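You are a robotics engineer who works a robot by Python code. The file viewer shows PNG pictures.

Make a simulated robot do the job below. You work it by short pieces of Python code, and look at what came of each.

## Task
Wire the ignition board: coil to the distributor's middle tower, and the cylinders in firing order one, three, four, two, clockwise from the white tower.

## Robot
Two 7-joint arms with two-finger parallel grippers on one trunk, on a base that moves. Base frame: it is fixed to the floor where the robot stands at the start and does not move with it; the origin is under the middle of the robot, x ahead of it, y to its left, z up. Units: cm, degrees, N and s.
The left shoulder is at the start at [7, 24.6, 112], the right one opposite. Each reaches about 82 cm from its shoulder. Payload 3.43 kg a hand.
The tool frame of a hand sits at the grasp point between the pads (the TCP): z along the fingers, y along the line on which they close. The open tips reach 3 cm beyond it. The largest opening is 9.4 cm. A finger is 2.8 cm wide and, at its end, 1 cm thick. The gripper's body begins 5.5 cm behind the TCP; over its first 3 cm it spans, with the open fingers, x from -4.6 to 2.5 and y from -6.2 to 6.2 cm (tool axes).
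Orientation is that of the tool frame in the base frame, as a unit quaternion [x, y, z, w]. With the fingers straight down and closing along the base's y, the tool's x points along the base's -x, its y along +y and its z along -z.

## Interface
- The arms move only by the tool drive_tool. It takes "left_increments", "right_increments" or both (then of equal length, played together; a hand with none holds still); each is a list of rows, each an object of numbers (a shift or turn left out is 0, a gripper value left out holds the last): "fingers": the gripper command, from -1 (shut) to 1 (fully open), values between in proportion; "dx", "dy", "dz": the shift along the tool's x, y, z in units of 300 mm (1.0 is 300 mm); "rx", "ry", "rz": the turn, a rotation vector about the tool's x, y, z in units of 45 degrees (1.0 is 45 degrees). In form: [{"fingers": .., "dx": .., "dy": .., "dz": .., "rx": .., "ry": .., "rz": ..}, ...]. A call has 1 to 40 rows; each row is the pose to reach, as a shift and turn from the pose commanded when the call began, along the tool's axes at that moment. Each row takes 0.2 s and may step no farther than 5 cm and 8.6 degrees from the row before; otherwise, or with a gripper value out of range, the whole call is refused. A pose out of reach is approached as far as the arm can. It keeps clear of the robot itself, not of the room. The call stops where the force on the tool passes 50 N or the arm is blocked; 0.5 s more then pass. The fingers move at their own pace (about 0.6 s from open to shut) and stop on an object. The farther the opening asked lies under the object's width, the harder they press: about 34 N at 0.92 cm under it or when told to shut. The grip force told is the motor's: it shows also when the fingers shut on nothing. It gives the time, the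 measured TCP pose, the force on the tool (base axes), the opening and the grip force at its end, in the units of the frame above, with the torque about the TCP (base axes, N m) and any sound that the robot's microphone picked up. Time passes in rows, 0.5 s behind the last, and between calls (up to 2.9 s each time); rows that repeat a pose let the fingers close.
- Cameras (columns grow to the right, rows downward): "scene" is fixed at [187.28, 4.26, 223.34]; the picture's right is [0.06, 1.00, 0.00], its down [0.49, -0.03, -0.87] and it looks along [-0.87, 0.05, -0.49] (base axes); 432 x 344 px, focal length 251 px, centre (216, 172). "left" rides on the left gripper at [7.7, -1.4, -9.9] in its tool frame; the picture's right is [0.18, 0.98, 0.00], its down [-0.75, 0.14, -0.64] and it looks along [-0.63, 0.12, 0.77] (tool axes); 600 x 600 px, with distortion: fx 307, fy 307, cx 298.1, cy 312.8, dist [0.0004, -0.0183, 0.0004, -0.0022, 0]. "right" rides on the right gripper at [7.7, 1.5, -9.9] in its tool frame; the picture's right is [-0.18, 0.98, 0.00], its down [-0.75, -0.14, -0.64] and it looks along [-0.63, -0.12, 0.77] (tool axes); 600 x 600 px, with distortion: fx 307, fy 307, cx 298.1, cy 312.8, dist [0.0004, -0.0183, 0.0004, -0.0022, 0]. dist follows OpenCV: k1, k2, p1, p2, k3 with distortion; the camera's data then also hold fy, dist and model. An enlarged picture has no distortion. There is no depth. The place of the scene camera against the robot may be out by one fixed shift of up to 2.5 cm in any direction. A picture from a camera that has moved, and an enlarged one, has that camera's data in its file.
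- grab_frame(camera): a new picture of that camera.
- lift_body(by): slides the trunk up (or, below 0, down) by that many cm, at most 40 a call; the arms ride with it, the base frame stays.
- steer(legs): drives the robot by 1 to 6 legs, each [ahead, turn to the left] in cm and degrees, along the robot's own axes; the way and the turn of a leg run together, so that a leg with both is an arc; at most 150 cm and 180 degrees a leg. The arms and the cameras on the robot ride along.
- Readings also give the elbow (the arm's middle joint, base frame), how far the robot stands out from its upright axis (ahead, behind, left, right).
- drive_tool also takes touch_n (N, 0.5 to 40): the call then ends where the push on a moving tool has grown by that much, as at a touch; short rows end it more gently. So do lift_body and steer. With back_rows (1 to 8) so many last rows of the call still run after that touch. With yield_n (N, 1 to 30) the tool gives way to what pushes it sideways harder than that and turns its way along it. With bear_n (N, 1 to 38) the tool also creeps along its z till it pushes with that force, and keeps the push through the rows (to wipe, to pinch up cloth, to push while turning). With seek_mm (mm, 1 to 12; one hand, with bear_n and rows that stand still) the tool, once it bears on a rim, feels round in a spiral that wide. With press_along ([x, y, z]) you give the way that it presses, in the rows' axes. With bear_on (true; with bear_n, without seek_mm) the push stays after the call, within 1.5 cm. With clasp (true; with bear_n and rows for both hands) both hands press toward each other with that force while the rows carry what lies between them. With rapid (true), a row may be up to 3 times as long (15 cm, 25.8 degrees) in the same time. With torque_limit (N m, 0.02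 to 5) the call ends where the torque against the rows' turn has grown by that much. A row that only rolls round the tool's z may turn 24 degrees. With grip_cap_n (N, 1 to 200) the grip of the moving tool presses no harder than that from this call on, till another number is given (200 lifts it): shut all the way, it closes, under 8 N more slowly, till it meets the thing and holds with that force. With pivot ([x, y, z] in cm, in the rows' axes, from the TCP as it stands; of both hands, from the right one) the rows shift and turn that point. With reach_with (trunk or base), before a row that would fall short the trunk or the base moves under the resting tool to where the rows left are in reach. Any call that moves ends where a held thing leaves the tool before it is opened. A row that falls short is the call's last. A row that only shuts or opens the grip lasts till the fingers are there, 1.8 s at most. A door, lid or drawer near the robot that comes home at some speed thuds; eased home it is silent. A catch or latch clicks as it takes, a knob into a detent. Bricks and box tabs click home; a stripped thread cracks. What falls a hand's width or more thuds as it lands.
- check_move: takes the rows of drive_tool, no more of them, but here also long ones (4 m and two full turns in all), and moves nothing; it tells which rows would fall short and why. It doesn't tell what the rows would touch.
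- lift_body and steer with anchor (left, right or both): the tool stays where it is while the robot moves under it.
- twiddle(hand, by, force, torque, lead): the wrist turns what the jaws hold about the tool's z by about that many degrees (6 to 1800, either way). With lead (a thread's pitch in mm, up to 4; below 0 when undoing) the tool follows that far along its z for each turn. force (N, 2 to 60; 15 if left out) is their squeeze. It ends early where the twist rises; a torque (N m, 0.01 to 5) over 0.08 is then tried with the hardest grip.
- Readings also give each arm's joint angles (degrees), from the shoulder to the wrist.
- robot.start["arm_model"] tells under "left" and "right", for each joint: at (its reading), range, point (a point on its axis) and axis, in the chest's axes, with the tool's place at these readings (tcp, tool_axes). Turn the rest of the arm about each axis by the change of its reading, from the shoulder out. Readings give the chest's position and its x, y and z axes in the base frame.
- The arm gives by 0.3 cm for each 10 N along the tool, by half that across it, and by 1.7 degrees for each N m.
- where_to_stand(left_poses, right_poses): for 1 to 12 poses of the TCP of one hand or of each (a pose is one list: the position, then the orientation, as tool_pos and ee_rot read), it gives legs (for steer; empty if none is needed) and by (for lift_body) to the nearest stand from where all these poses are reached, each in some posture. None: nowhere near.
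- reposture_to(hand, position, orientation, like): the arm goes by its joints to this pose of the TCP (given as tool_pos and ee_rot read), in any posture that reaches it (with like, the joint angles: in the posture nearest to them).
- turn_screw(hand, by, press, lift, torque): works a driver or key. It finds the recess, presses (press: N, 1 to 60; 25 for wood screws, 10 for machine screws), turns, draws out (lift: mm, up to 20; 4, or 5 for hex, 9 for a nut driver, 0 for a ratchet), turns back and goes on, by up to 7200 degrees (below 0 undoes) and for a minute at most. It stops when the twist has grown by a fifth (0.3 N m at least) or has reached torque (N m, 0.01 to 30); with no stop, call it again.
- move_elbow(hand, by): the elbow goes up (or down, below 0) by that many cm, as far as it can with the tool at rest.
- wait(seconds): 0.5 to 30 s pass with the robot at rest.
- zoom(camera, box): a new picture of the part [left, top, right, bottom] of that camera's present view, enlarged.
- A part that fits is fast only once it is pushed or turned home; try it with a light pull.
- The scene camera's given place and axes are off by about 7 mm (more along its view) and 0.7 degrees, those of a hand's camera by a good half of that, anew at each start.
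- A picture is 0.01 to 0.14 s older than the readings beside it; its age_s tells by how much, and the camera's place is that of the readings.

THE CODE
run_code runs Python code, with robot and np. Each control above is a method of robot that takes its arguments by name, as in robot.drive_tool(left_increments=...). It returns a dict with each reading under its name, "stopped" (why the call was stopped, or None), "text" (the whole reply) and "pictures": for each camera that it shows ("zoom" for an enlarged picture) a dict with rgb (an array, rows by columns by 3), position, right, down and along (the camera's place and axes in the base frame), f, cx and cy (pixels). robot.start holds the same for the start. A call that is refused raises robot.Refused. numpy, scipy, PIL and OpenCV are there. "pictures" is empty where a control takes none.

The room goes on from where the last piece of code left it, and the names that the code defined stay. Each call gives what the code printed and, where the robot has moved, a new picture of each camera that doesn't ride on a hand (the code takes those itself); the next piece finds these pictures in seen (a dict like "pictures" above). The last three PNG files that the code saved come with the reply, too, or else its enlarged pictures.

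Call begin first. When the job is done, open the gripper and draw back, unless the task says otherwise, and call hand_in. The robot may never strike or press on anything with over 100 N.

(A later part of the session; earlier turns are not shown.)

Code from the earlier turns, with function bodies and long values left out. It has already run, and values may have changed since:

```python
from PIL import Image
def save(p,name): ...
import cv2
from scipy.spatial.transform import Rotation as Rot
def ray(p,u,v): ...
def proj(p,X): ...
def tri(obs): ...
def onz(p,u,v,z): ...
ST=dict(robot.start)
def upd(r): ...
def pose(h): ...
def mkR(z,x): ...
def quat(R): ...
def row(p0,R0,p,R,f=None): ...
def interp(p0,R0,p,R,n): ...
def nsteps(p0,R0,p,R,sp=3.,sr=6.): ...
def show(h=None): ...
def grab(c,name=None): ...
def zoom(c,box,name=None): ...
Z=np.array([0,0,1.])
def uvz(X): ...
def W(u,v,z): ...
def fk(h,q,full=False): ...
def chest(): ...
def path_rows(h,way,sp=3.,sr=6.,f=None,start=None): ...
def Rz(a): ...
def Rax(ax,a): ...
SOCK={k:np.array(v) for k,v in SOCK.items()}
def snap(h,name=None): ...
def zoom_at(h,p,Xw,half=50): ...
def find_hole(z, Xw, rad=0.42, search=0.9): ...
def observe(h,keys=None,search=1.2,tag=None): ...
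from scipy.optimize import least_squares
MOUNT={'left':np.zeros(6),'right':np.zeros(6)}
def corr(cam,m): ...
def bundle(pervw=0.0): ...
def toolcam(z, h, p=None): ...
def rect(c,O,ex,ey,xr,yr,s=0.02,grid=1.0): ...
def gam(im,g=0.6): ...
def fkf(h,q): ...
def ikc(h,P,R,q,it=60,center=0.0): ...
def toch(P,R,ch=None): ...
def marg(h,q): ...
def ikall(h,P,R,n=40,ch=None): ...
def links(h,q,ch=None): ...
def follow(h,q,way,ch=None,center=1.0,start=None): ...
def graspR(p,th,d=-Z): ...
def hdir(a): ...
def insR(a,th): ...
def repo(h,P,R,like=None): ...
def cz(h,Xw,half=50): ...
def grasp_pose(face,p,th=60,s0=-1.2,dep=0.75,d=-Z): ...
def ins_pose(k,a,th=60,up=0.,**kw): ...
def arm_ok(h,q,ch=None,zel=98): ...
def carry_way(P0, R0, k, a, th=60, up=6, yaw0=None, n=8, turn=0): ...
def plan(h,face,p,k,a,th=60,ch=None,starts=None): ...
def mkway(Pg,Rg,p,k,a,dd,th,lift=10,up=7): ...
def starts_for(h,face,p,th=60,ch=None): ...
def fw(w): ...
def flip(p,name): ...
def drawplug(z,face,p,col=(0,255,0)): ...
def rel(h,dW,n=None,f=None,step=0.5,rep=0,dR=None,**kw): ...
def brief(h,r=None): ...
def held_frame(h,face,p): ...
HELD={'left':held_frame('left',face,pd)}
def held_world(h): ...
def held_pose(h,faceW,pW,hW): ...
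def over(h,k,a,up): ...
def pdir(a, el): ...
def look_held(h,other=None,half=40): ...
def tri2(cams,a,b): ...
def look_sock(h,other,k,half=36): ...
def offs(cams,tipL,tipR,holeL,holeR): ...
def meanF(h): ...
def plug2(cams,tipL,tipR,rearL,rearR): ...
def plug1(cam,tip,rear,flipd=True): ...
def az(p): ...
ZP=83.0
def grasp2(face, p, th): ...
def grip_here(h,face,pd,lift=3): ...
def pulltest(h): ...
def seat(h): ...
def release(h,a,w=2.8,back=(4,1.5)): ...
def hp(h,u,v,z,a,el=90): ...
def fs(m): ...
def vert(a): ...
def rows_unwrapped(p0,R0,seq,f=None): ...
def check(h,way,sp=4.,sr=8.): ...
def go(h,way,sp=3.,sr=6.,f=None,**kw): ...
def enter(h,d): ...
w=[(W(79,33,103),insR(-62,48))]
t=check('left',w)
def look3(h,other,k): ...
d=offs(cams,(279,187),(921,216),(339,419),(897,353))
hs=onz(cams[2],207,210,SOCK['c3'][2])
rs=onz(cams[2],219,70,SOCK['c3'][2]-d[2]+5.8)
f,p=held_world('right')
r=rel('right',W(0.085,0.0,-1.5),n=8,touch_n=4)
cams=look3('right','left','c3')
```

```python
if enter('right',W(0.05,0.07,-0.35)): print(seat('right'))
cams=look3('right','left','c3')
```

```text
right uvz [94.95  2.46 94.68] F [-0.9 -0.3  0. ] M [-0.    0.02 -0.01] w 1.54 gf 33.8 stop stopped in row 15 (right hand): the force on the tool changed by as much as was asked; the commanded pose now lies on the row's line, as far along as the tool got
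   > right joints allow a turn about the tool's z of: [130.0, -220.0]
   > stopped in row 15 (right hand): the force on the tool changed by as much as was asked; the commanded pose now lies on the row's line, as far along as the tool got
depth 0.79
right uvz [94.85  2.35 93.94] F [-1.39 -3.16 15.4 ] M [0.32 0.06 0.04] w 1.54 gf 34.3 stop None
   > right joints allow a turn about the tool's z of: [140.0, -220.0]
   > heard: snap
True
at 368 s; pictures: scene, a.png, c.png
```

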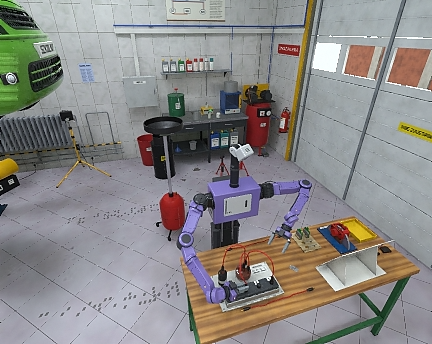

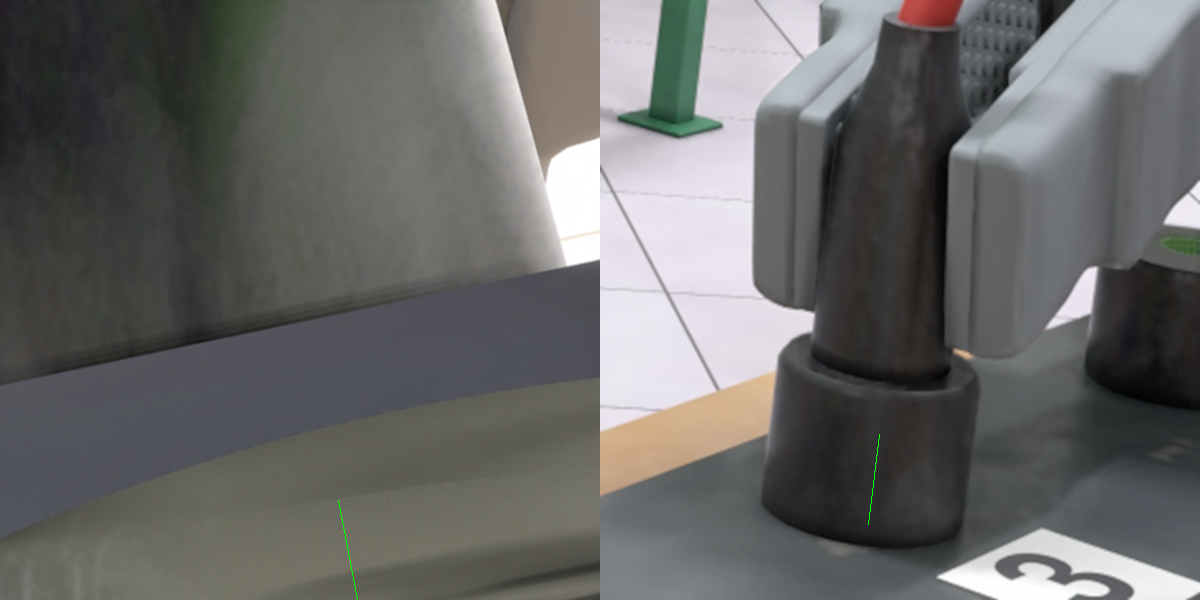

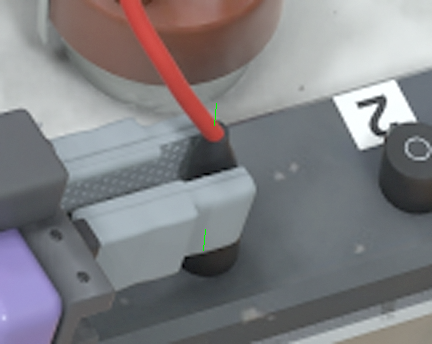

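```python
release('right',100,w=3.2,back=(6,0))
r=rel('right',-hdir(100)*9+7*Z,step=1.2);brief('right');show()
zoom('scene',[190,215,300,303],'c.png');flip(snap('right'),'b.png');flip(snap('left'),'a.png')
```

```text
pull [-2.05 -0.6  -5.85] rise 0.19
right uvz [94.84  2.38 94.11] F [-0.22 -0.05  0.3 ] M [ 0.02 -0.   -0.01] w 3.24 gf 0.0 stop None
right uvz [95.85 -3.13 95.55] F [-0.63  0.36 -0.9 ] M [ 0.01 -0.03 -0.03] w 3.24 gf 0.1 stop None
   > right joints allow a turn about the tool's z of: [140.0, -220.0]
right uvz [ 97.36 -12.08 102.61] F [-0.17 -0.68  1.2 ] M [-0.02  0.01  0.01] w 3.24 gf 0.0 stop None
left pos [68.85, 50.69, 103.0] z [ 0.45 -0.5  -0.74] x [-0.49  0.56 -0.67] F [0.1, -0.4, -0.5] w 9.4 gf 0.0 q [117.1, 88.5, 49.6, 140.0, -77.0, -46.2, -4.0] elb [32.35, 78.31, 122.81]
right pos [97.45, 11.32, 102.61] z [-0.39  0.88 -0.27] x [ 0.1  -0.25 -0.96] F [0.0, -0.7, 1.2] w 3.24 gf 0.0 q [80.3, 45.5, 75.9, 48.2, 135.4, 112.4, 32.2] elb [73.88, -11.12, 118.78]
at 381 s; pictures: scene, c.png, b.png, a.png
```

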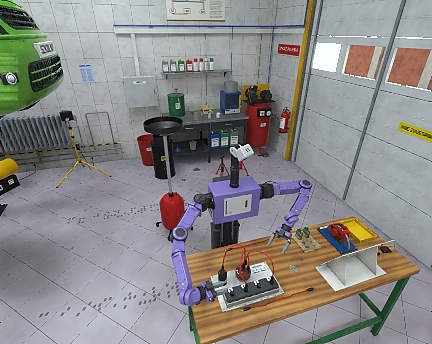

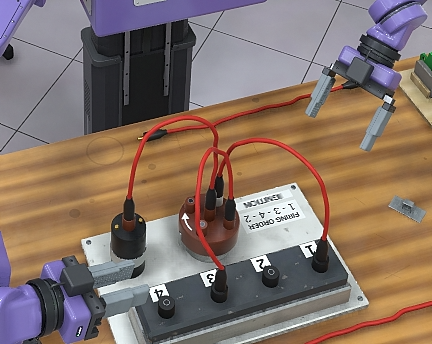

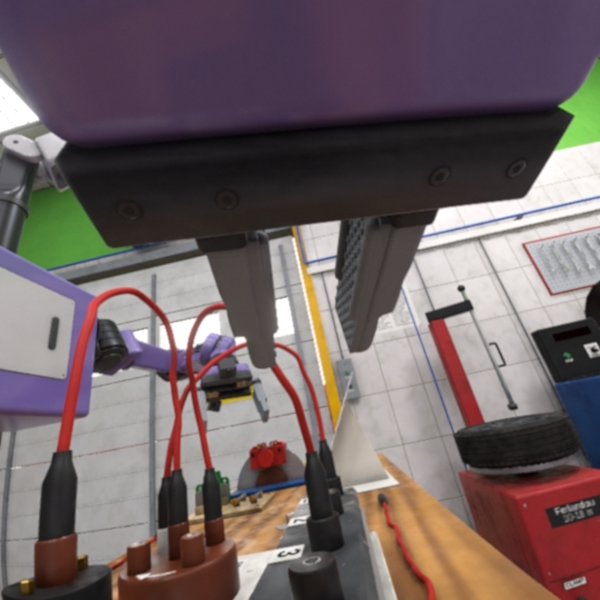

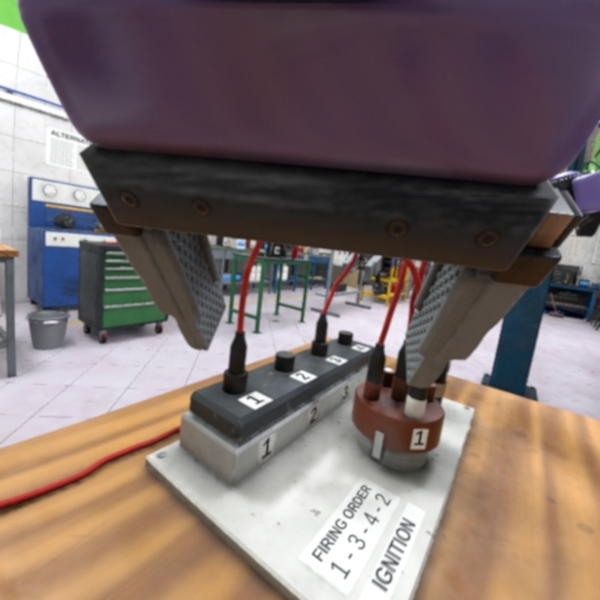

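```python
from scipy.interpolate import CubicSpline
from scipy.ndimage import distance_transform_edt,map_coordinates
def redmask(p):
    a=np.asarray(p['rgb']).astype(float);r,g,b=a[...,0],a[...,1],a[...,2]
    return (r>70)&(g<0.45*r)&(b<0.45*r)&(np.abs(g-b)<0.10*r+4)
CV=[corr(zoom('scene',[208,228,288,292]),MOUNT['scene']),corr(zoom('right',[250,50,600,400]),MOUNT['right'])]
w=[(W(90,-22,106),insR(90,15)),(W(72,-22,106),insR(65,20))];t=check('right',w);print(t)
go('right',w[:1],sp=2,f=1.0);CV.append(corr(zoom('right',[150,50,450,350]),MOUNT['right']))
def fitcable(a,b,views,init=None,H=15):
    A_=SOCK[a]+4.4*Z;B_=SOCK[b]+4.4*Z;n=7;t=np.linspace(0,1,n)
    if init is None:
        s=(1-np.cos(np.pi*t))/2;init=A_+(B_-A_)*s[:,None]+H*np.sin(np.pi*t)[:,None]**0.8*Z
    DT=[distance_transform_edt(~redmask(v)) for v in views]
    tt=np.linspace(0,1,41)
    def curve(x):
        P=np.vstack([A_,x.reshape(-1,3),B_]);return CubicSpline(t,P,bc_type=((1,38*Z),(1,-38*Z)))(tt)
    def f(x):
        C=curve(x);r=[]
        for v,dt in zip(views,DT):
            px=proj(v,C);dep=(C-v['position'])@v['along'];r.append(map_coordinates(dt,[px[:,1],px[:,0]],order=1,mode='nearest')*dep/v['f']/0.3)
        seg=np.linalg.norm(np.diff(C,axis=0),axis=1);r.append((seg-38/40)/0.1);r.append(np.diff(C,2,axis=0).ravel()/0.3)
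        return np.concatenate(r)
    s=least_squares(f,init[1:-1].ravel(),loss='soft_l1');return curve(s.x),s.cost
CAB={}
i3=np.array([SOCK['t3']+4.4*Z,W(83,10,102),W(84,7.5,107),W(87,4.5,109),W(91,3.5,107),W(93.5,4,101.5),SOCK['c3']+4.4*Z])
for nm,a,b,ini in[('A0','coil','m',None),('A1','w','c1',None),('A3','t3','c3',i3)]:
    CAB[nm],c=fitcable(a,b,CV,ini);print(nm,round(c,1));print(uvz(CAB[nm][::4]).round(1).tolist())
ims=[]
for v in CV:
    im=np.asarray(v['rgb']).astype(np.uint8).copy()
    for C in CAB.values(): cv2.polylines(im,[proj(v,C).round().astype(np.int32)],False,(0,255,0),1)
    ims.append(cv2.resize(im if v is CV[0] else im[::-1,::-1],(int(500*im.shape[1]/im.shape[0]),500)))
Image.fromarray(np.hstack(ims)).save('a.png')
```

```text
every row is in reach
A0 60.3
[[80.7, -5.1, 99.1], [82.0, -5.8, 102.7], [83.0, -5.9, 106.1], [82.2, -4.0, 109.1], [81.5, -0.7, 110.9], [81.3, 3.3, 111.3], [80.8, 7.0, 110.3], [80.4, 9.2, 107.7], [80.2, 9.7, 104.0], [80.4, 9.3, 100.2], [80.6, 8.9, 96.5]]
A1 15.6
[[78.2, 11.3, 95.9], [78.9, 11.2, 99.6], [80.1, 11.9, 103.0], [81.4, 13.7, 106.0], [83.6, 15.6, 108.2], [86.7, 17.4, 109.4], [90.2, 18.9, 109.0], [92.9, 20.3, 106.9], [94.1, 21.4, 103.5], [94.3, 21.7, 99.7], [94.2, 21.7, 95.9]]
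A3 35.7
[[83.0, 11.3, 95.9], [82.7, 11.1, 99.6], [82.3, 10.4, 103.3], [82.6, 8.9, 106.6], [84.3, 6.7, 109.3], [86.9, 4.3, 110.3], [89.4, 2.1, 108.8], [91.6, 1.0, 105.7], [93.2, 1.5, 102.4], [94.1, 3.4, 99.3], [94.3, 4.7, 95.9]]
at 383 s; pictures: scene, a.png
```

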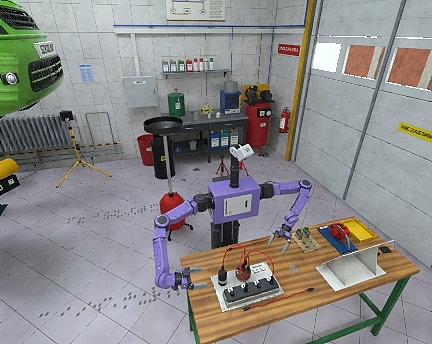

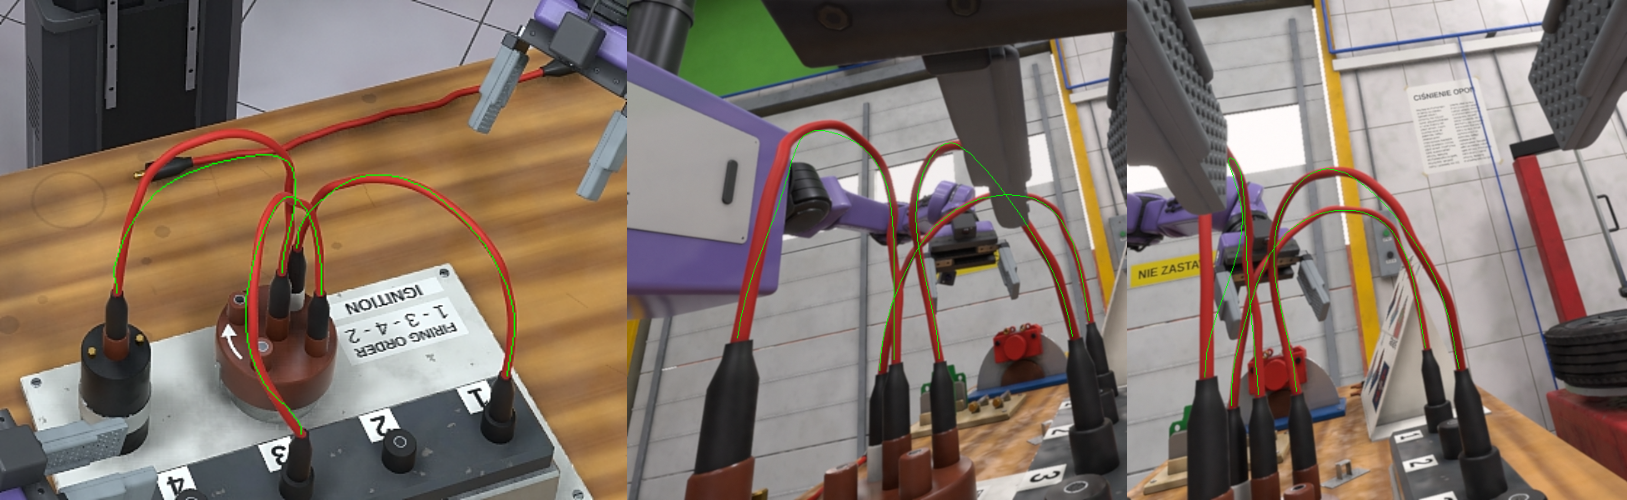

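```python
w=[(W(86,-24,108),insR(95,60)),(W(76,-22,112),vert(-70))];print(check('right',w));go('right',w,sp=2.5)
go('left',[(W(84,40,108),insR(-85,50))],sp=2.5)
r=upd(robot.steer(legs=[[-7,0]]));print(r['stopped']);r=upd(robot.lift_body(by=-3));print(uvz(ST['chest position']));show()
w=[(W(66,-12,110),vert(-70)),(W(66,-6,108),vert(-20)),(W(66,2,106),vert(40)),(W(63,8,102),vert(90)),(W(57,10,96),vert(90))]
t=check('right',w+[(W(55.4,8,85.2),vert(90)),(W(56,7,87),vert(90)),(W(62,-20,87),vert(85))]);print(t)
if 'every row' in t:
    go('right',w,sp=2.5,sr=5,f=fw(5));show('right');z=cz('right',W(55.4,8,ZP),50);flip(z,'a.png')
```

```text
every row is in reach
None
[ 32.73  14.65 120.19]
left pos [65.36, 57.04, 105.02] z [ 0.21 -0.61 -0.76] x [-0.24  0.72 -0.65] F [-0.2, 0.1, 1.1] w 9.4 gf 0.0 q [121.9, 81.3, 54.9, 115.9, -31.9, -73.6, -42.1] elb [28.8, 76.87, 122.42]
right pos [72.2, -5.21, 109.12] z [ 0.01 -0.01 -1.  ] x [ 0.55 -0.83  0.01] F [0.8, 0.2, -0.9] w 9.4 gf 0.0 q [113.7, 94.3, 81.9, 129.4, 51.6, 129.4, 60.1] elb [49.15, -28.17, 120.49]
right hand would fall short: row 34, 35, 36, 37, 38, 39 (row 34: joint 4 at its end (1 is at the shoulder); short by 3.0 cm and 1.0 degrees; another posture of the arm reaches the last pose; with reach_with the robot looks for a place from which the rows are in reach)
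at 391 s; pictures: scene
```

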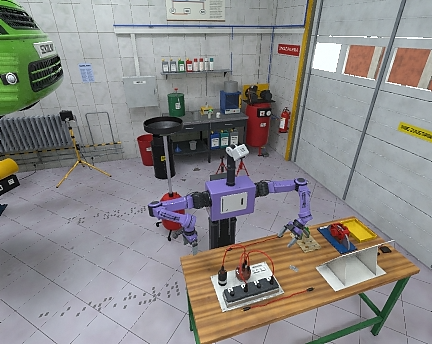

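```python
drag=[(W(57,7,87),vert(90)),(W(66,0,87),vert(90)),(W(66,-10,87),vert(90)),(W(64,-20,87),vert(90))]
t=check('right',w+[(W(55.4,8,85.2),vert(90))]+drag);print(t)
if 'every row' in t:
    go('right',w,sp=2.5,sr=5,f=fw(5));show('right');z=cz('right',W(55.4,8,ZP),50);flip(z,'a.png')
```

```text
every row is in reach
right pos [53.06, 23.27, 96.02] z [ 0.    0.01 -1.  ] x [-0.24  0.97  0.01] F [0.4, -0.5, -0.2] w 4.95 gf 0.1 q [101.2, 28.3, 72.4, 141.3, 60.4, 88.6, -3.8] elb [69.67, -4.77, 123.79]
at 400 s; pictures: scene, a.png
```

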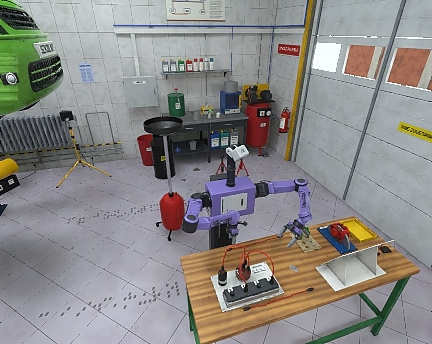

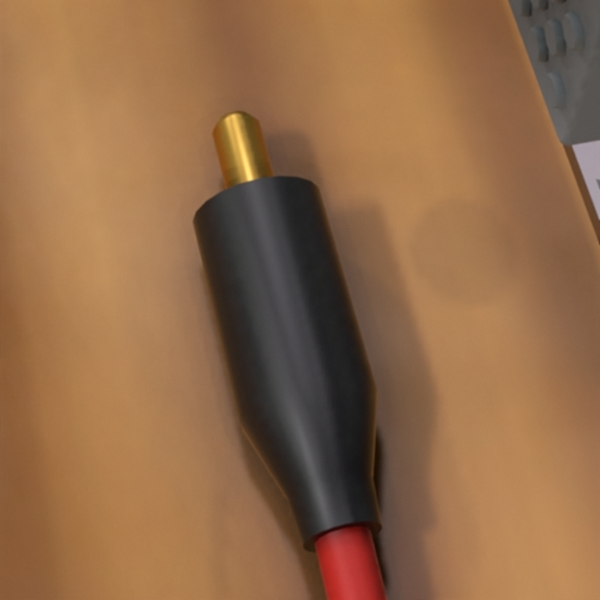

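```python
face,pd=plug1(z,(235,116),(342,539))
Rv=vert(az(-pd));Pv=face-1.4*pd+2.2*Z
go('right',[(Pv+4*Z,Rv)],sp=1.5,f=fw(3.6));go('right',[(Pv+0.2*Z,Rv)],sp=0.6,touch_n=4);brief('right')
r=rel('right',0*Z,n=4,f=-1);brief('right')
if 1.4<ST['right_grip_width']<1.8:
    P,R=pose('right');ok=go('right',[(P+1.5*Z,R)]+drag,sp=1.2)
    if ok:
        r=rel('right',-2.2*Z,n=11,touch_n=2.5);brief('right',r)
        rel('right',0*Z,n=3,f=fw(4));rel('right',9*Z,step=1.5);show('right')
zs=corr(zoom('scene',[175,215,295,311],'c.png'),MOUNT['scene'])
```

```text
tip [55.63  5.3  83.  ] rear [55.55 11.14 83.  ] len 5.85 az -89.2
right uvz [55.63  8.29 85.46] F [0.09 0.39 0.5 ] M [0.01 0.02 0.05] w 3.59 gf 0.0 stop None
right uvz [55.63  8.3  85.45] F [-0.46 -0.61  0.4 ] M [-0.   -0.01  0.02] w 1.63 gf 33.8 stop None
right uvz [ 63.79 -20.18  85.35] F [-0.6  -0.78  1.6 ] M [ 0.03  0.   -0.02] w 1.62 gf 34.4 stop stopped in row 11 (right hand): the force on the tool changed by as much as was asked; the commanded pose now lies on the row's line, as far along as the tool got
   > right joints allow a turn about the tool's z of: [290.0, -100.0]
   > stopped in row 11 (right hand): the force on the tool changed by as much as was asked; the commanded pose now lies on the row's line, as far along as the tool got
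right pos [66.65, -4.43, 94.51] z [ 0. -0. -1.] x [-0.24  0.97 -0.  ] F [0.9, -1.0, -0.4] w 4.01 gf 0.2 q [120.7, 107.2, 47.8, 141.2, 40.0, 108.2, -86.9] elb [43.25, -28.54, 114.77]
at 418 s; pictures: scene, c.png
```

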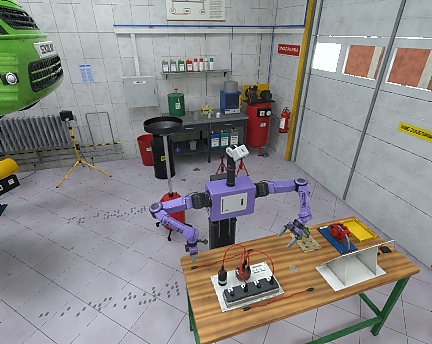

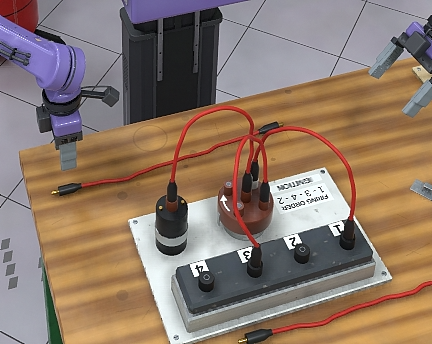

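```python
c0=onz(zs,268,127,ZP);print(uvz(c0))
w=[(W(66,-12,100),vert(90)),(W(66,0,102),vert(90)),(W(65,14,102),vert(90)),(c0+W(2,2.5,15),graspR(hdir(95),10))]
t=check('right',w);print(t)
if 'every row' in t:
    go('right',w,sp=2.5,sr=5,f=fw(6));show('right');z=cz('right',c0,50);flip(z,'a.png')
```

```text
[60.75 22.51 83.  ]
every row is in reach
right pos [55.23, 39.08, 97.94] z [-0.05  0.17 -0.98] x [-0.31  0.93  0.17] F [0.4, 0.1, -1.1] w 6.01 gf 0.1 q [103.1, 6.5, 76.0, 113.6, 74.1, 75.2, -10.1] elb [69.03, 6.11, 125.78]
at 422 s; pictures: scene, a.png
```

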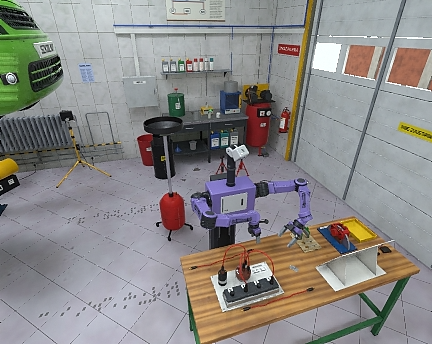

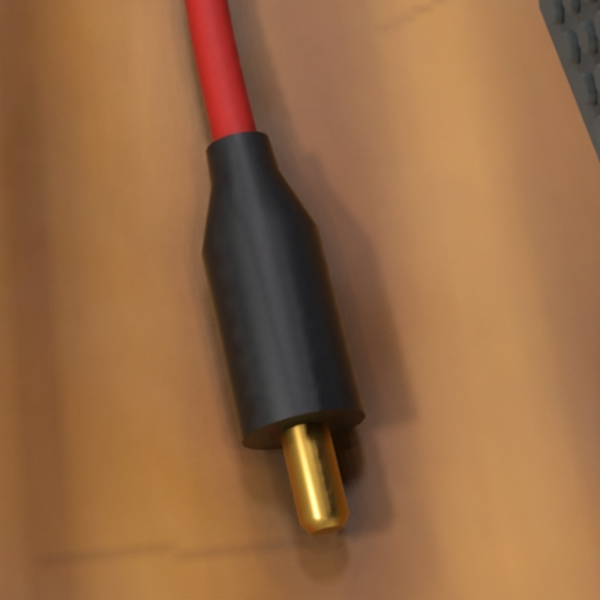

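```python
face,pd=plug1(z,(325,527),(237,146))
Pg,Rg=grasp_pose(face,pd,60,s0=-1.2,dep=1.0);a0=az(pd)
HELD['right']=(Rg.T@(face-Pg),Rg.T@pd)
w=[(Pg+W(1,2,10),graspR(pd,40)),(Pg+5*Z,Rg)];t=check('right',w+[(Pg,Rg)]);print(t)
if 'every row' in t:
    ok=go('right',w,sp=2,sr=4,f=fw(3.3));show('right')
    if ok:
        go('right',[(Pg+1.3*Z,Rg)],sp=1,touch_n=4);brief('right')
z=corr(zoom('right',[200,190,400,390]),MOUNT['right']);z2=cz('left',face+1*Z,50)
Image.fromarray(np.hstack([drawplug(c,face,pd)[::-1,::-1] for c in (z,z2) if c is not None])).save('a.png')
```

```text
tip [60.82 25.76 83.  ] rear [61.37 20.05 83.  ] len 5.73 az 95.5
every row is in reach
right pos [54.59, 35.42, 89.55] z [-0.29  0.82 -0.5 ] x [-0.17  0.47  0.87] F [-0.2, 0.2, 0.4] w 3.33 gf 0.0 q [71.5, 39.8, 67.2, 124.6, 63.2, 13.5, -13.8] elb [66.99, -10.39, 111.16]
right uvz [61.23 21.32 86.09] F [ 1.02 -0.04  0.3 ] M [ 0.    0.01 -0.01] w 3.33 gf 0.0 stop None
at 428 s; pictures: scene, a.png
```

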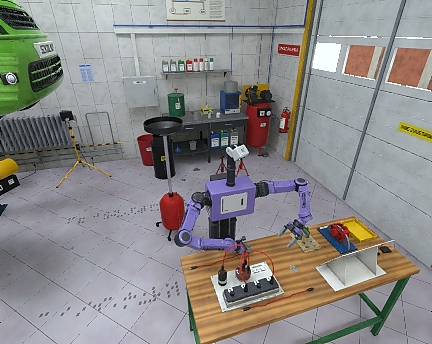

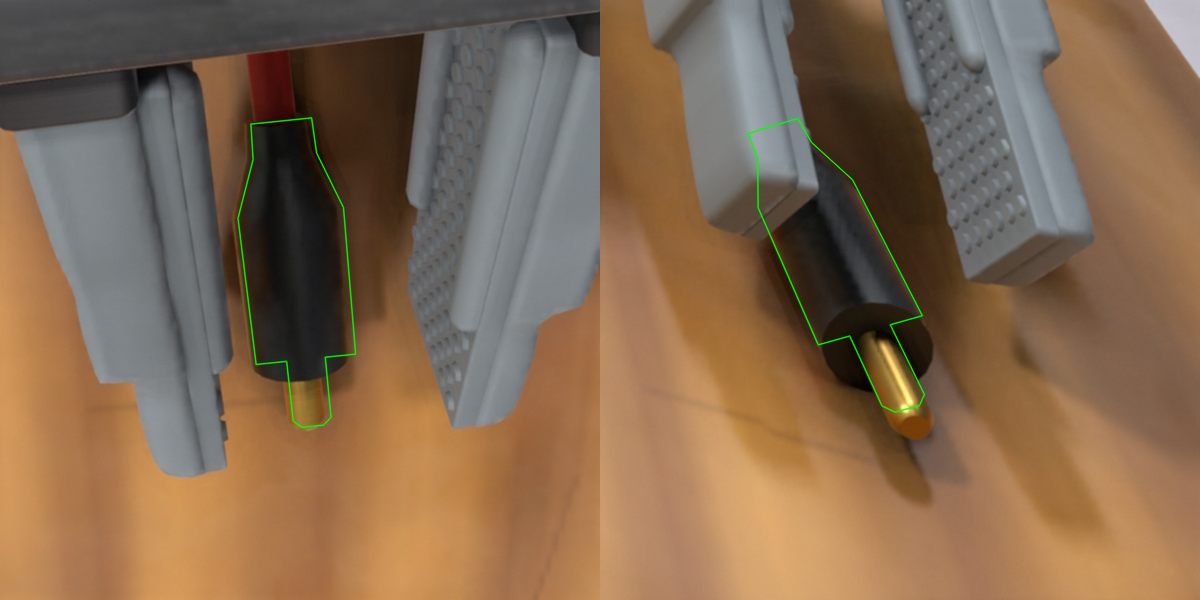

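```python
grip_here('right',face+0.05*pd,pd,lift=3)
if 1.4<ST['right_grip_width']<1.8:
    c1_=[hp('right',62,20,93,-88,30),hp('right',64,8,102,-90,75),hp('right',67,-2,108,-90),hp('right',68,-6,113,-90)]
    t=check('right',c1_);print(t)
    if 'every row' in t and go('right',c1_,sp=1.2,sr=3.5):
        r=upd(robot.lift_body(by=3));print(r['stopped'])
        r=upd(robot.steer(legs=[[7,0]]));print(r['stopped'],uvz(ST['chest position']))
show();print(uvz(held_world('right')[0]))
zoom('scene',[165,190,295,294],'c.png');cams=look_held('right',None)
```

```text
right uvz [61.11 21.21 84.67] F [ 0.36 -0.19  0.7 ] M [ 0.05 -0.01  0.  ] w 3.33 gf 0.1 stop stopped in row 17 (right hand): the force on the tool changed by as much as was asked; the commanded pose now lies on the row's line, as far along as the tool got
right uvz [61.12 21.45 84.77] F [-0.06 -1.53  1.  ] M [ 0.03 -0.03 -0.01] w 1.65 gf 34.1 stop None
(array([-0.02,  0.  ,  3.51]), array([0.5 , 0.  , 0.86]))
right uvz [61.26 21.26 87.71] F [ 0.12 -0.34 -0.3 ] M [ 0.01 -0.05 -0.03] w 1.65 gf 34.1 stop None
   > right joints allow a turn about the tool's z of: [250.0, -320.0]
every row is in reach
None
None [ 39.97  14.8  123.  ]
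left pos [72.13, 58.72, 108.05] z [ 0.21 -0.61 -0.76] x [-0.24  0.73 -0.64] F [0.5, 0.1, 0.2] w 9.4 gf 0.0 q [122.3, 81.6, 55.2, 116.1, -31.7, -74.2, -41.7] elb [35.62, 78.6, 125.08]
right pos [74.03, 13.83, 119.03] z [ 0.12 -0.48 -0.87] x [-0.21  0.84 -0.5 ] F [0.6, 0.1, -1.1] w 1.64 gf 34.1 q [148.4, 35.1, 57.2, 125.1, 77.5, 126.0, -64.8] elb [65.58, -9.13, 143.46]
[ 75.2   -5.87 116.  ]
at 447 s; pictures: scene, c.png, a.png
```

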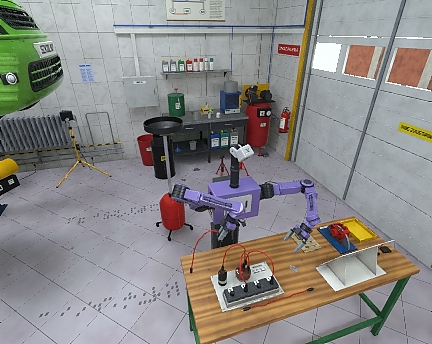

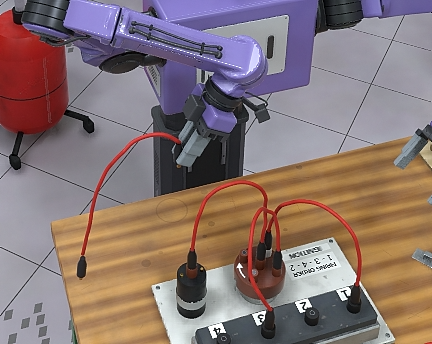

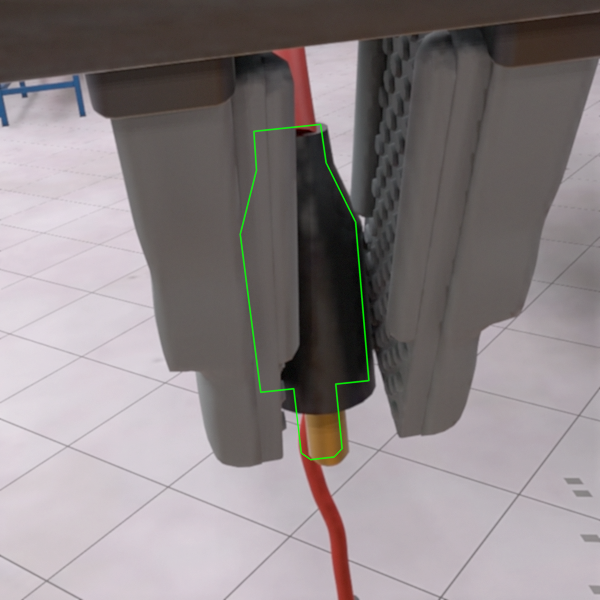

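```python
w=[hp('right',80,-7,116,-90),hp('right',91,-6,115,-90),hp('right',92,-5,105,-100),hp('right',92,-6,102,-150)]
w2=[hp('right',92,-6,100,-190),hp('right',90,-5,98,-238),over('right','t2',122,4),over('right','t2',122,0)]
t=check('right',w+w2);print(t)
if 'every row' in t:
    go('right',w,sp=1.2,sr=3.5);show('right')
go('left',[(W(86,38,104),insR(-92,45))],sp=2)
zs=corr(zoom('scene',[175,225,285,313],'c.png'),MOUNT['scene']);flip(snap('left'),'b.png');flip(snap('right'),'a.png')
```

```text
every row is in reach
right pos [91.96, 17.21, 105.14] z [-0.36 -0.35 -0.86] x [ 0.62  0.6  -0.5 ] F [0.5, 0.0, -1.0] w 1.64 gf 33.7 q [110.7, 18.6, 50.3, 66.4, 81.3, 125.4, -39.1] elb [75.78, 1.34, 131.2]
at 458 s; pictures: scene, c.png, b.png, a.png
```

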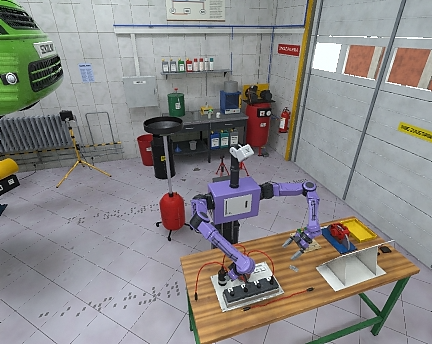

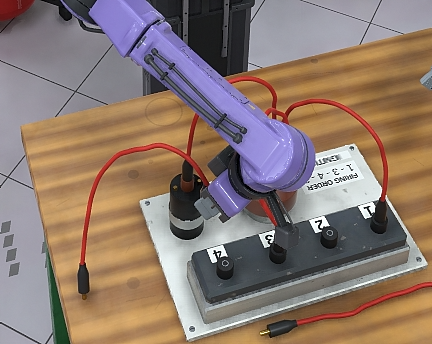

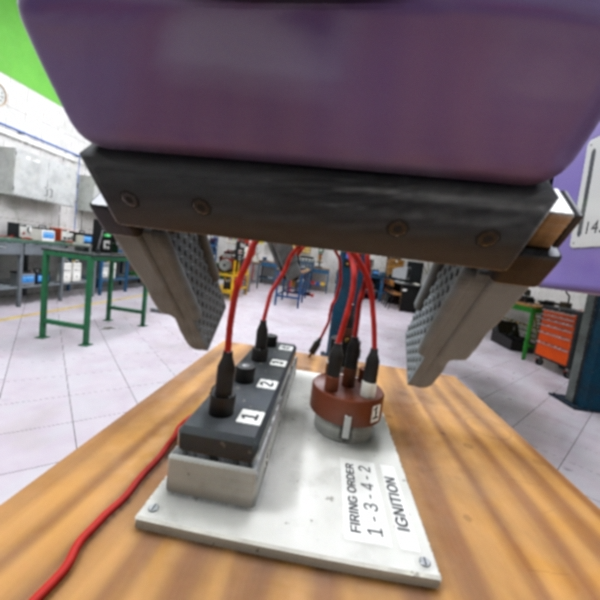

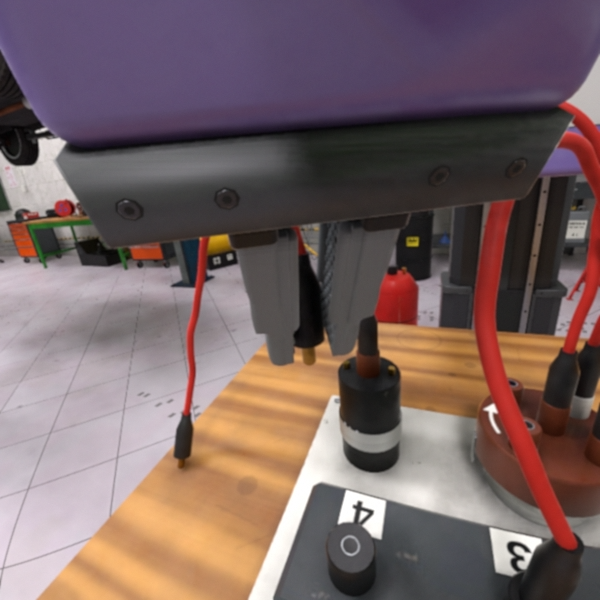

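```python
w=[hp('right',91.5,-5,100,-190),hp('right',90,-5,98,-238)]
go('right',w,sp=1.0,sr=3,touch_n=5);show('right')
zs=corr(zoom('scene',[175,225,285,313],'c.png'),MOUNT['scene']);flip(snap('left'),'b.png');flip(snap('right'),'a.png')
```

```text
right pos [89.85, 15.07, 100.98] z [-0.36  0.35 -0.86] x [ 0.62 -0.6  -0.51] F [0.1, -1.0, 0.4] w 1.64 gf 34.1 q [97.5, 51.5, 71.1, 86.8, 98.8, 93.0, 57.3] elb [72.44, -13.99, 124.58]
at 465 s; pictures: scene, c.png, b.png, a.png
```

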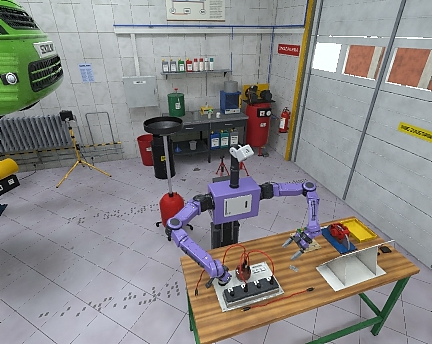

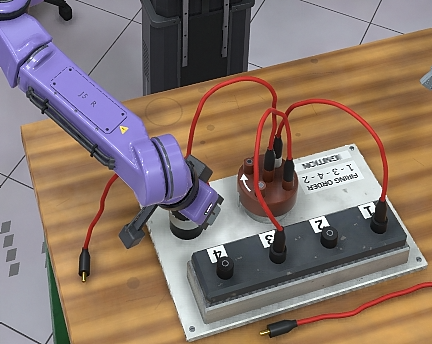

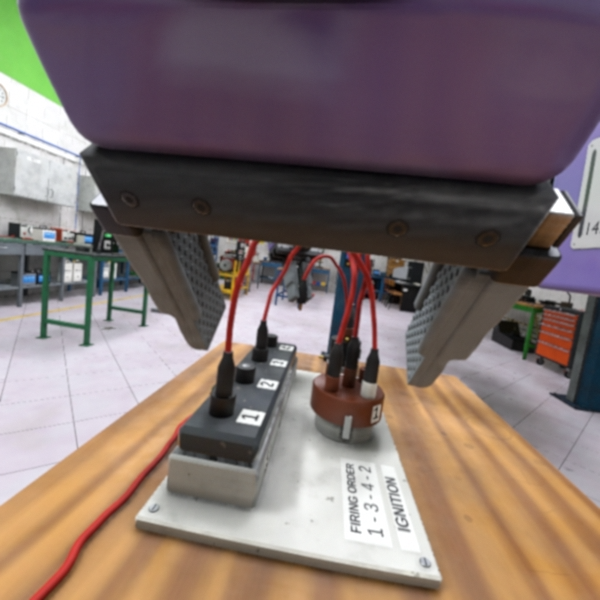

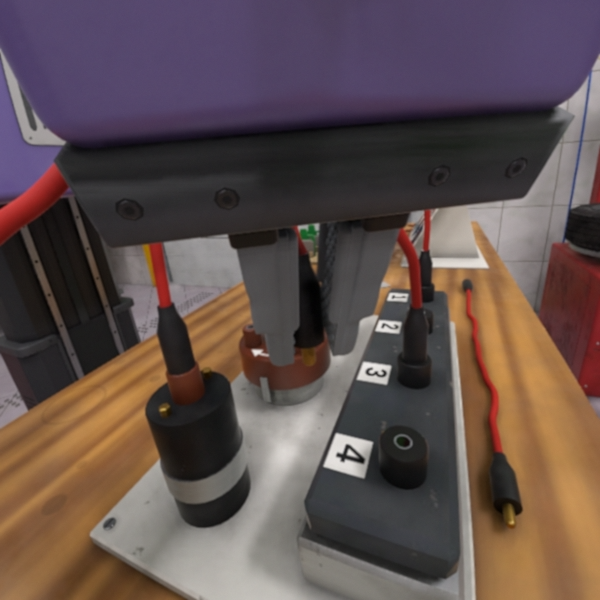

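```python
w=[(W(94.5,34,104),insR(-112,45))];t=check('left',w);print(t)
if 'every row' in t: go('left',w,sp=2)
w=[hp('right',86.2,1.4,95.5,-238),over('right','t2',122,3.0)]
go('right',w,sp=0.7,sr=3,touch_n=4);show('right')
zs=corr(zoom('scene',[175,225,285,313],'c.png'),MOUNT['scene']);flip(snap('left'),'b.png');cams=look_held('right','left',40)
```

```text
every row is in reach
right pos [80.55, 24.87, 97.35] z [-0.36  0.35 -0.86] x [ 0.61 -0.61 -0.5 ] F [1.2, 0.6, -0.4] w 1.64 gf 33.5 q [92.6, 45.9, 72.6, 102.9, 97.5, 75.6, 83.3] elb [73.92, -11.25, 122.84]
at 474 s; pictures: scene, c.png, b.png, a.png
```

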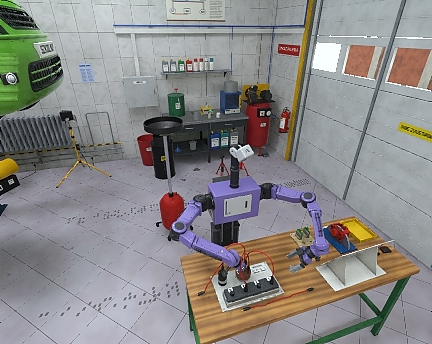

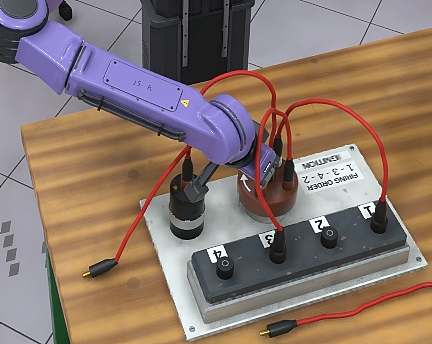

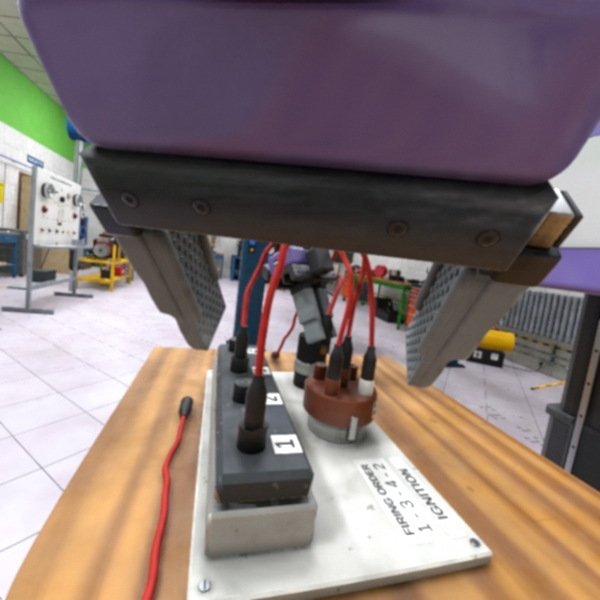

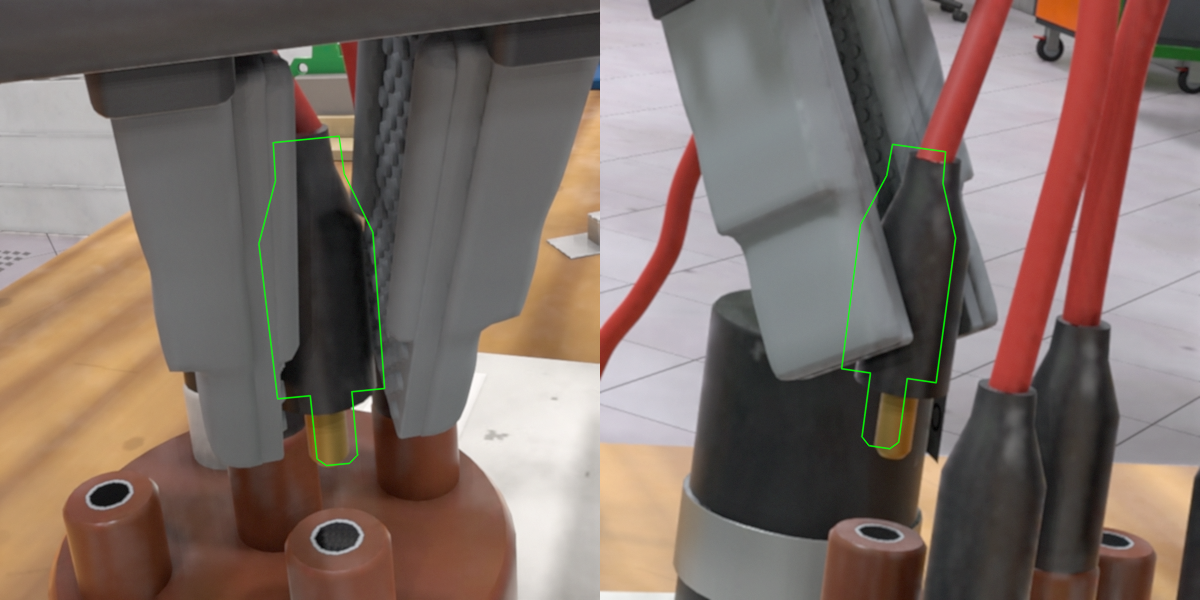

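```python
plug2(cams,(329,456),(892,454),(301,133),(937,158))
d=offs(cams,(329,456),(892,454),(337,537),(879,533))
r=rel('right',[d[0],d[1],d[2]+0.35],step=0.3,rep=2);brief('right',r)
cams=look_sock('right','left','t2',half=28)
```

```text
tip [82.97  6.81 92.88] [0.03, 0.03] rear [82.97  7.03 98.67] [0.03, 0.03] len 5.79 ax [-0.   -0.04 -1.  ]
tip [82.97  6.81 92.88] [0.03, 0.03] hole [82.99  6.69 91.27] [0.0, 0.0] d [ 0.02 -0.12 -1.62]
right uvz [84.14  4.77 96.18] F [ 0.56 -0.24  0.4 ] M [0.02 0.04 0.06] w 1.64 gf 34.4 stop None
   > right joints allow a turn about the tool's z of: [90.0, -250.0]
at 480 s; pictures: scene, a.png
```

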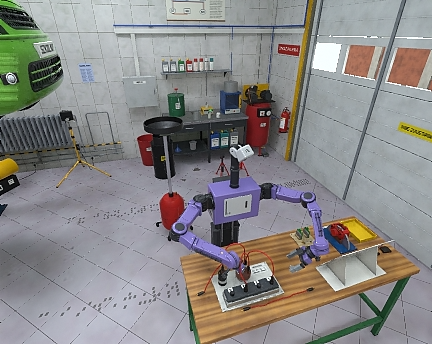

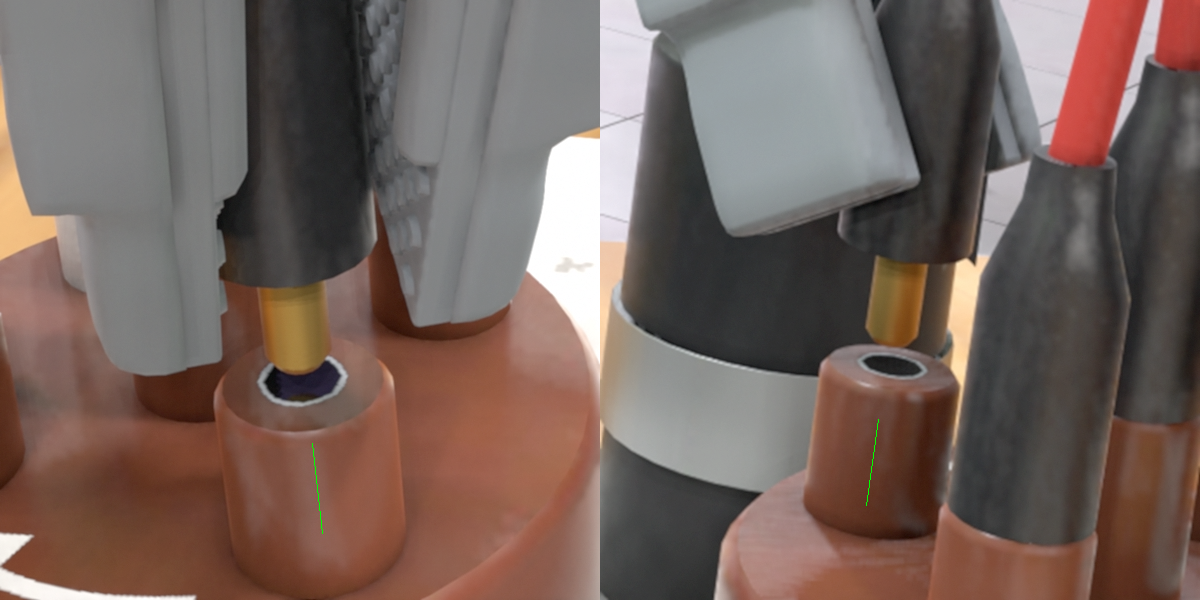

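```python
d=offs(cams,(297,363),(892,340),(302,380),(893,365))
def straighten(h,ax,k,d):
    P,R=pose(h);tip=SOCK[k]-d;ax=ax/np.linalg.norm(ax);c=np.cross(ax,-Z);dR=Rot.from_rotvec(c).as_matrix()
    return rel(h,tip+dR@(P-tip)-P+[d[0],d[1],0],n=2,rep=1,dR=dR)
straighten('right',W(0,-0.035,-1),'t2',d);brief('right')
cams=look_sock('right','left','t2',half=28)
```

```text
tip [82.95  6.44 91.53] [0.02, 0.02] hole [82.94  6.56 91.23] [0.02, 0.02] d [-0.02  0.12 -0.3 ]
right uvz [84.15  4.7  96.18] F [ 1.11  0.35 -0.3 ] M [0.05 0.02 0.02] w 1.64 gf 33.7 stop None
at 485 s; pictures: scene, a.png
```

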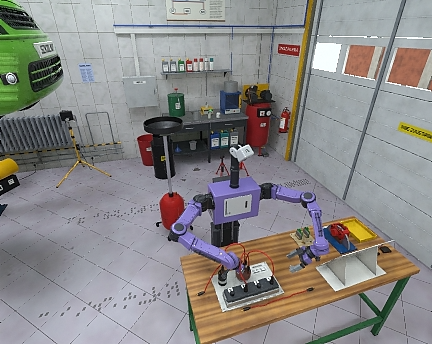

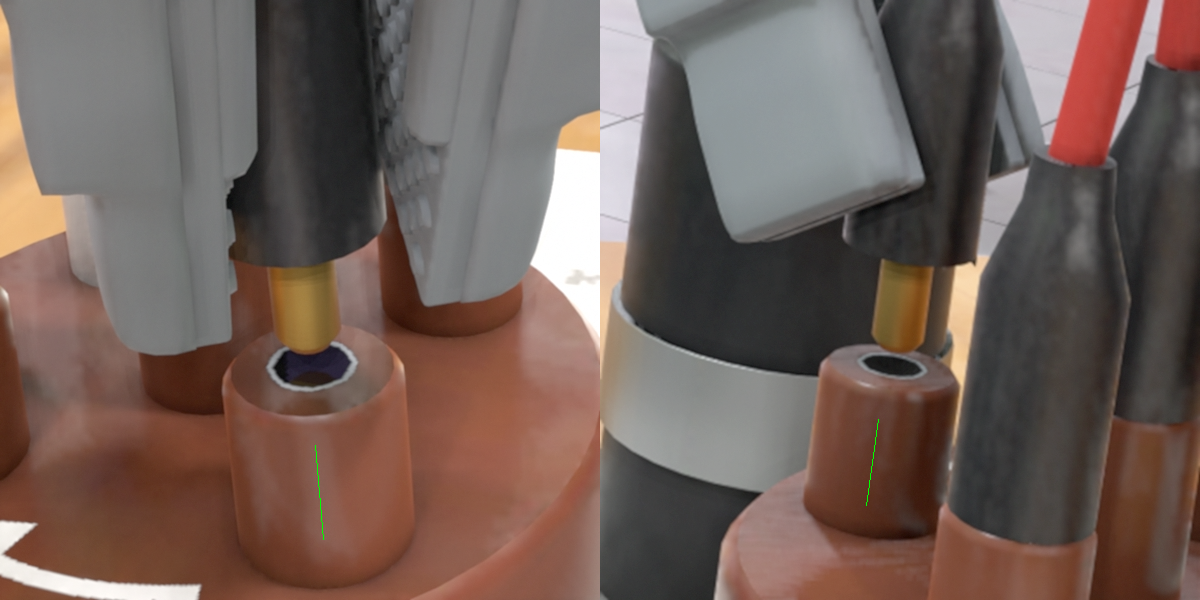

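```python
d=offs(cams,(308,342),(897,345),(312,366),(893,365))
if enter('right',d): print(seat('right'))
cams=look_sock('right','left','t2',half=28);zoom('scene',[175,225,285,313],'c.png')
```

```text
tip [82.96  6.71 91.57] [0.01, 0.01] hole [82.98  6.71 91.29] [0.0, 0.0] d [ 0.02 -0.   -0.28]
right uvz [84.13  4.73 94.96] F [0.02 0.51 0.7 ] M [0.01 0.09 0.06] w 1.64 gf 33.8 stop stopped in row 15 (right hand): the force on the tool changed by as much as was asked; the commanded pose now lies on the row's line, as far along as the tool got
   > right joints allow a turn about the tool's z of: [90.0, -250.0]
   > stopped in row 15 (right hand): the force on the tool changed by as much as was asked; the commanded pose now lies on the row's line, as far along as the tool got
depth 0.93
right uvz [84.07  4.87 94.32] F [-0.37 -2.79 14.7 ] M [0.08 0.27 0.11] w 1.64 gf 33.9 stop None
   > right joints allow a turn about the tool's z of: [90.0, -250.0]
   > heard: snap
True
at 495 s; pictures: scene, a.png, c.png
```

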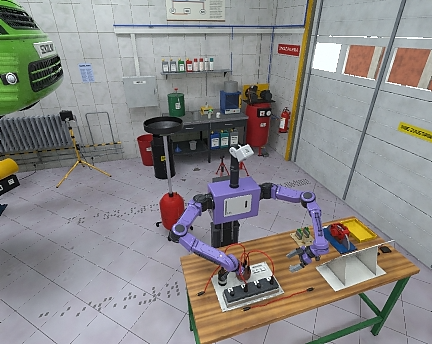

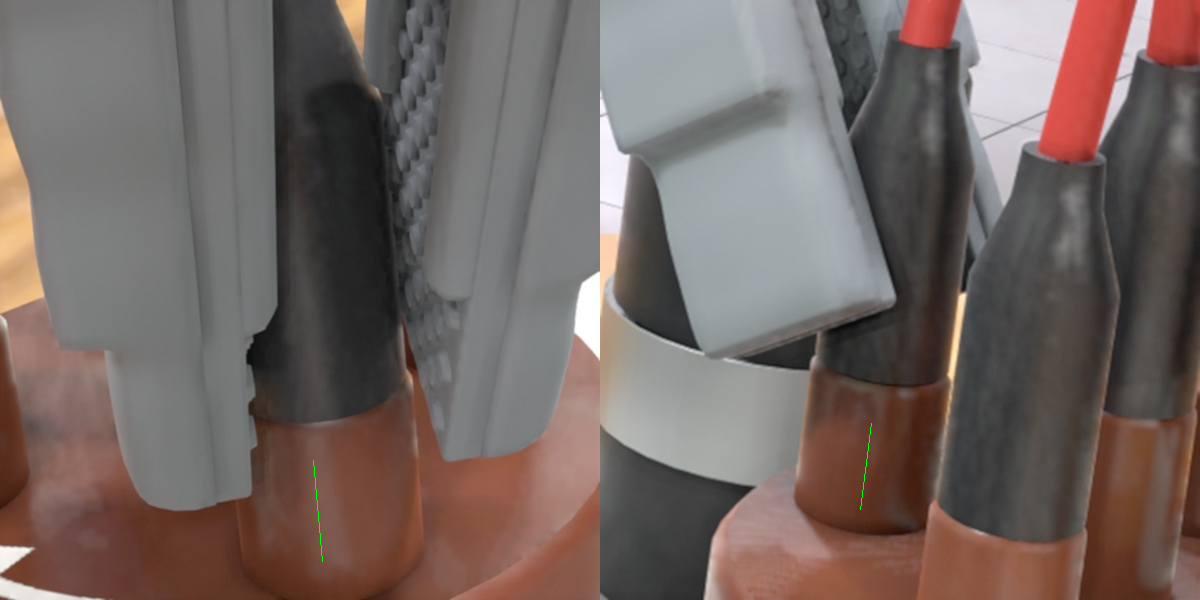

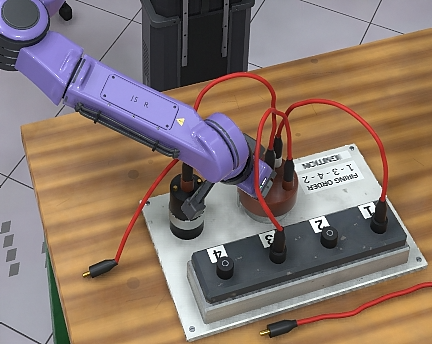

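```python
release('right',122,w=2.8,back=(3,2))
w=[hp('right',91,-6,98,-238),hp('right',95,-12,104,-238)]
go('right',w,sp=0.8,sr=3,touch_n=4);show('right')
zs=corr(zoom('scene',[175,225,285,313],'c.png'),MOUNT['scene']);flip(snap('left'),'b.png');flip(snap('right'),'a.png')
```

```text
pull [-0.57 -0.1  -2.88] rise 0.01
right uvz [84.05  4.89 94.31] F [ 1.09 -0.58 -0.2 ] M [-0.01  0.08  0.04] w 2.82 gf 0.0 stop None
right uvz [85.96  1.81 96.91] F [-0.36 -0.22 -0.3 ] M [-0.02 -0.03 -0.03] w 2.82 gf 0.1 stop None
   > right joints allow a turn about the tool's z of: [100.0, -240.0]
right pos [96.5, 9.49, 106.93] z [-0.37  0.35 -0.86] x [ 0.61 -0.6  -0.51] F [-0.3, 0.0, -0.9] w 2.82 gf 0.0 q [104.3, 46.6, 66.8, 66.6, 97.7, 110.7, 37.8] elb [73.28, -11.87, 126.88]
at 512 s; pictures: scene, c.png, b.png, a.png
```

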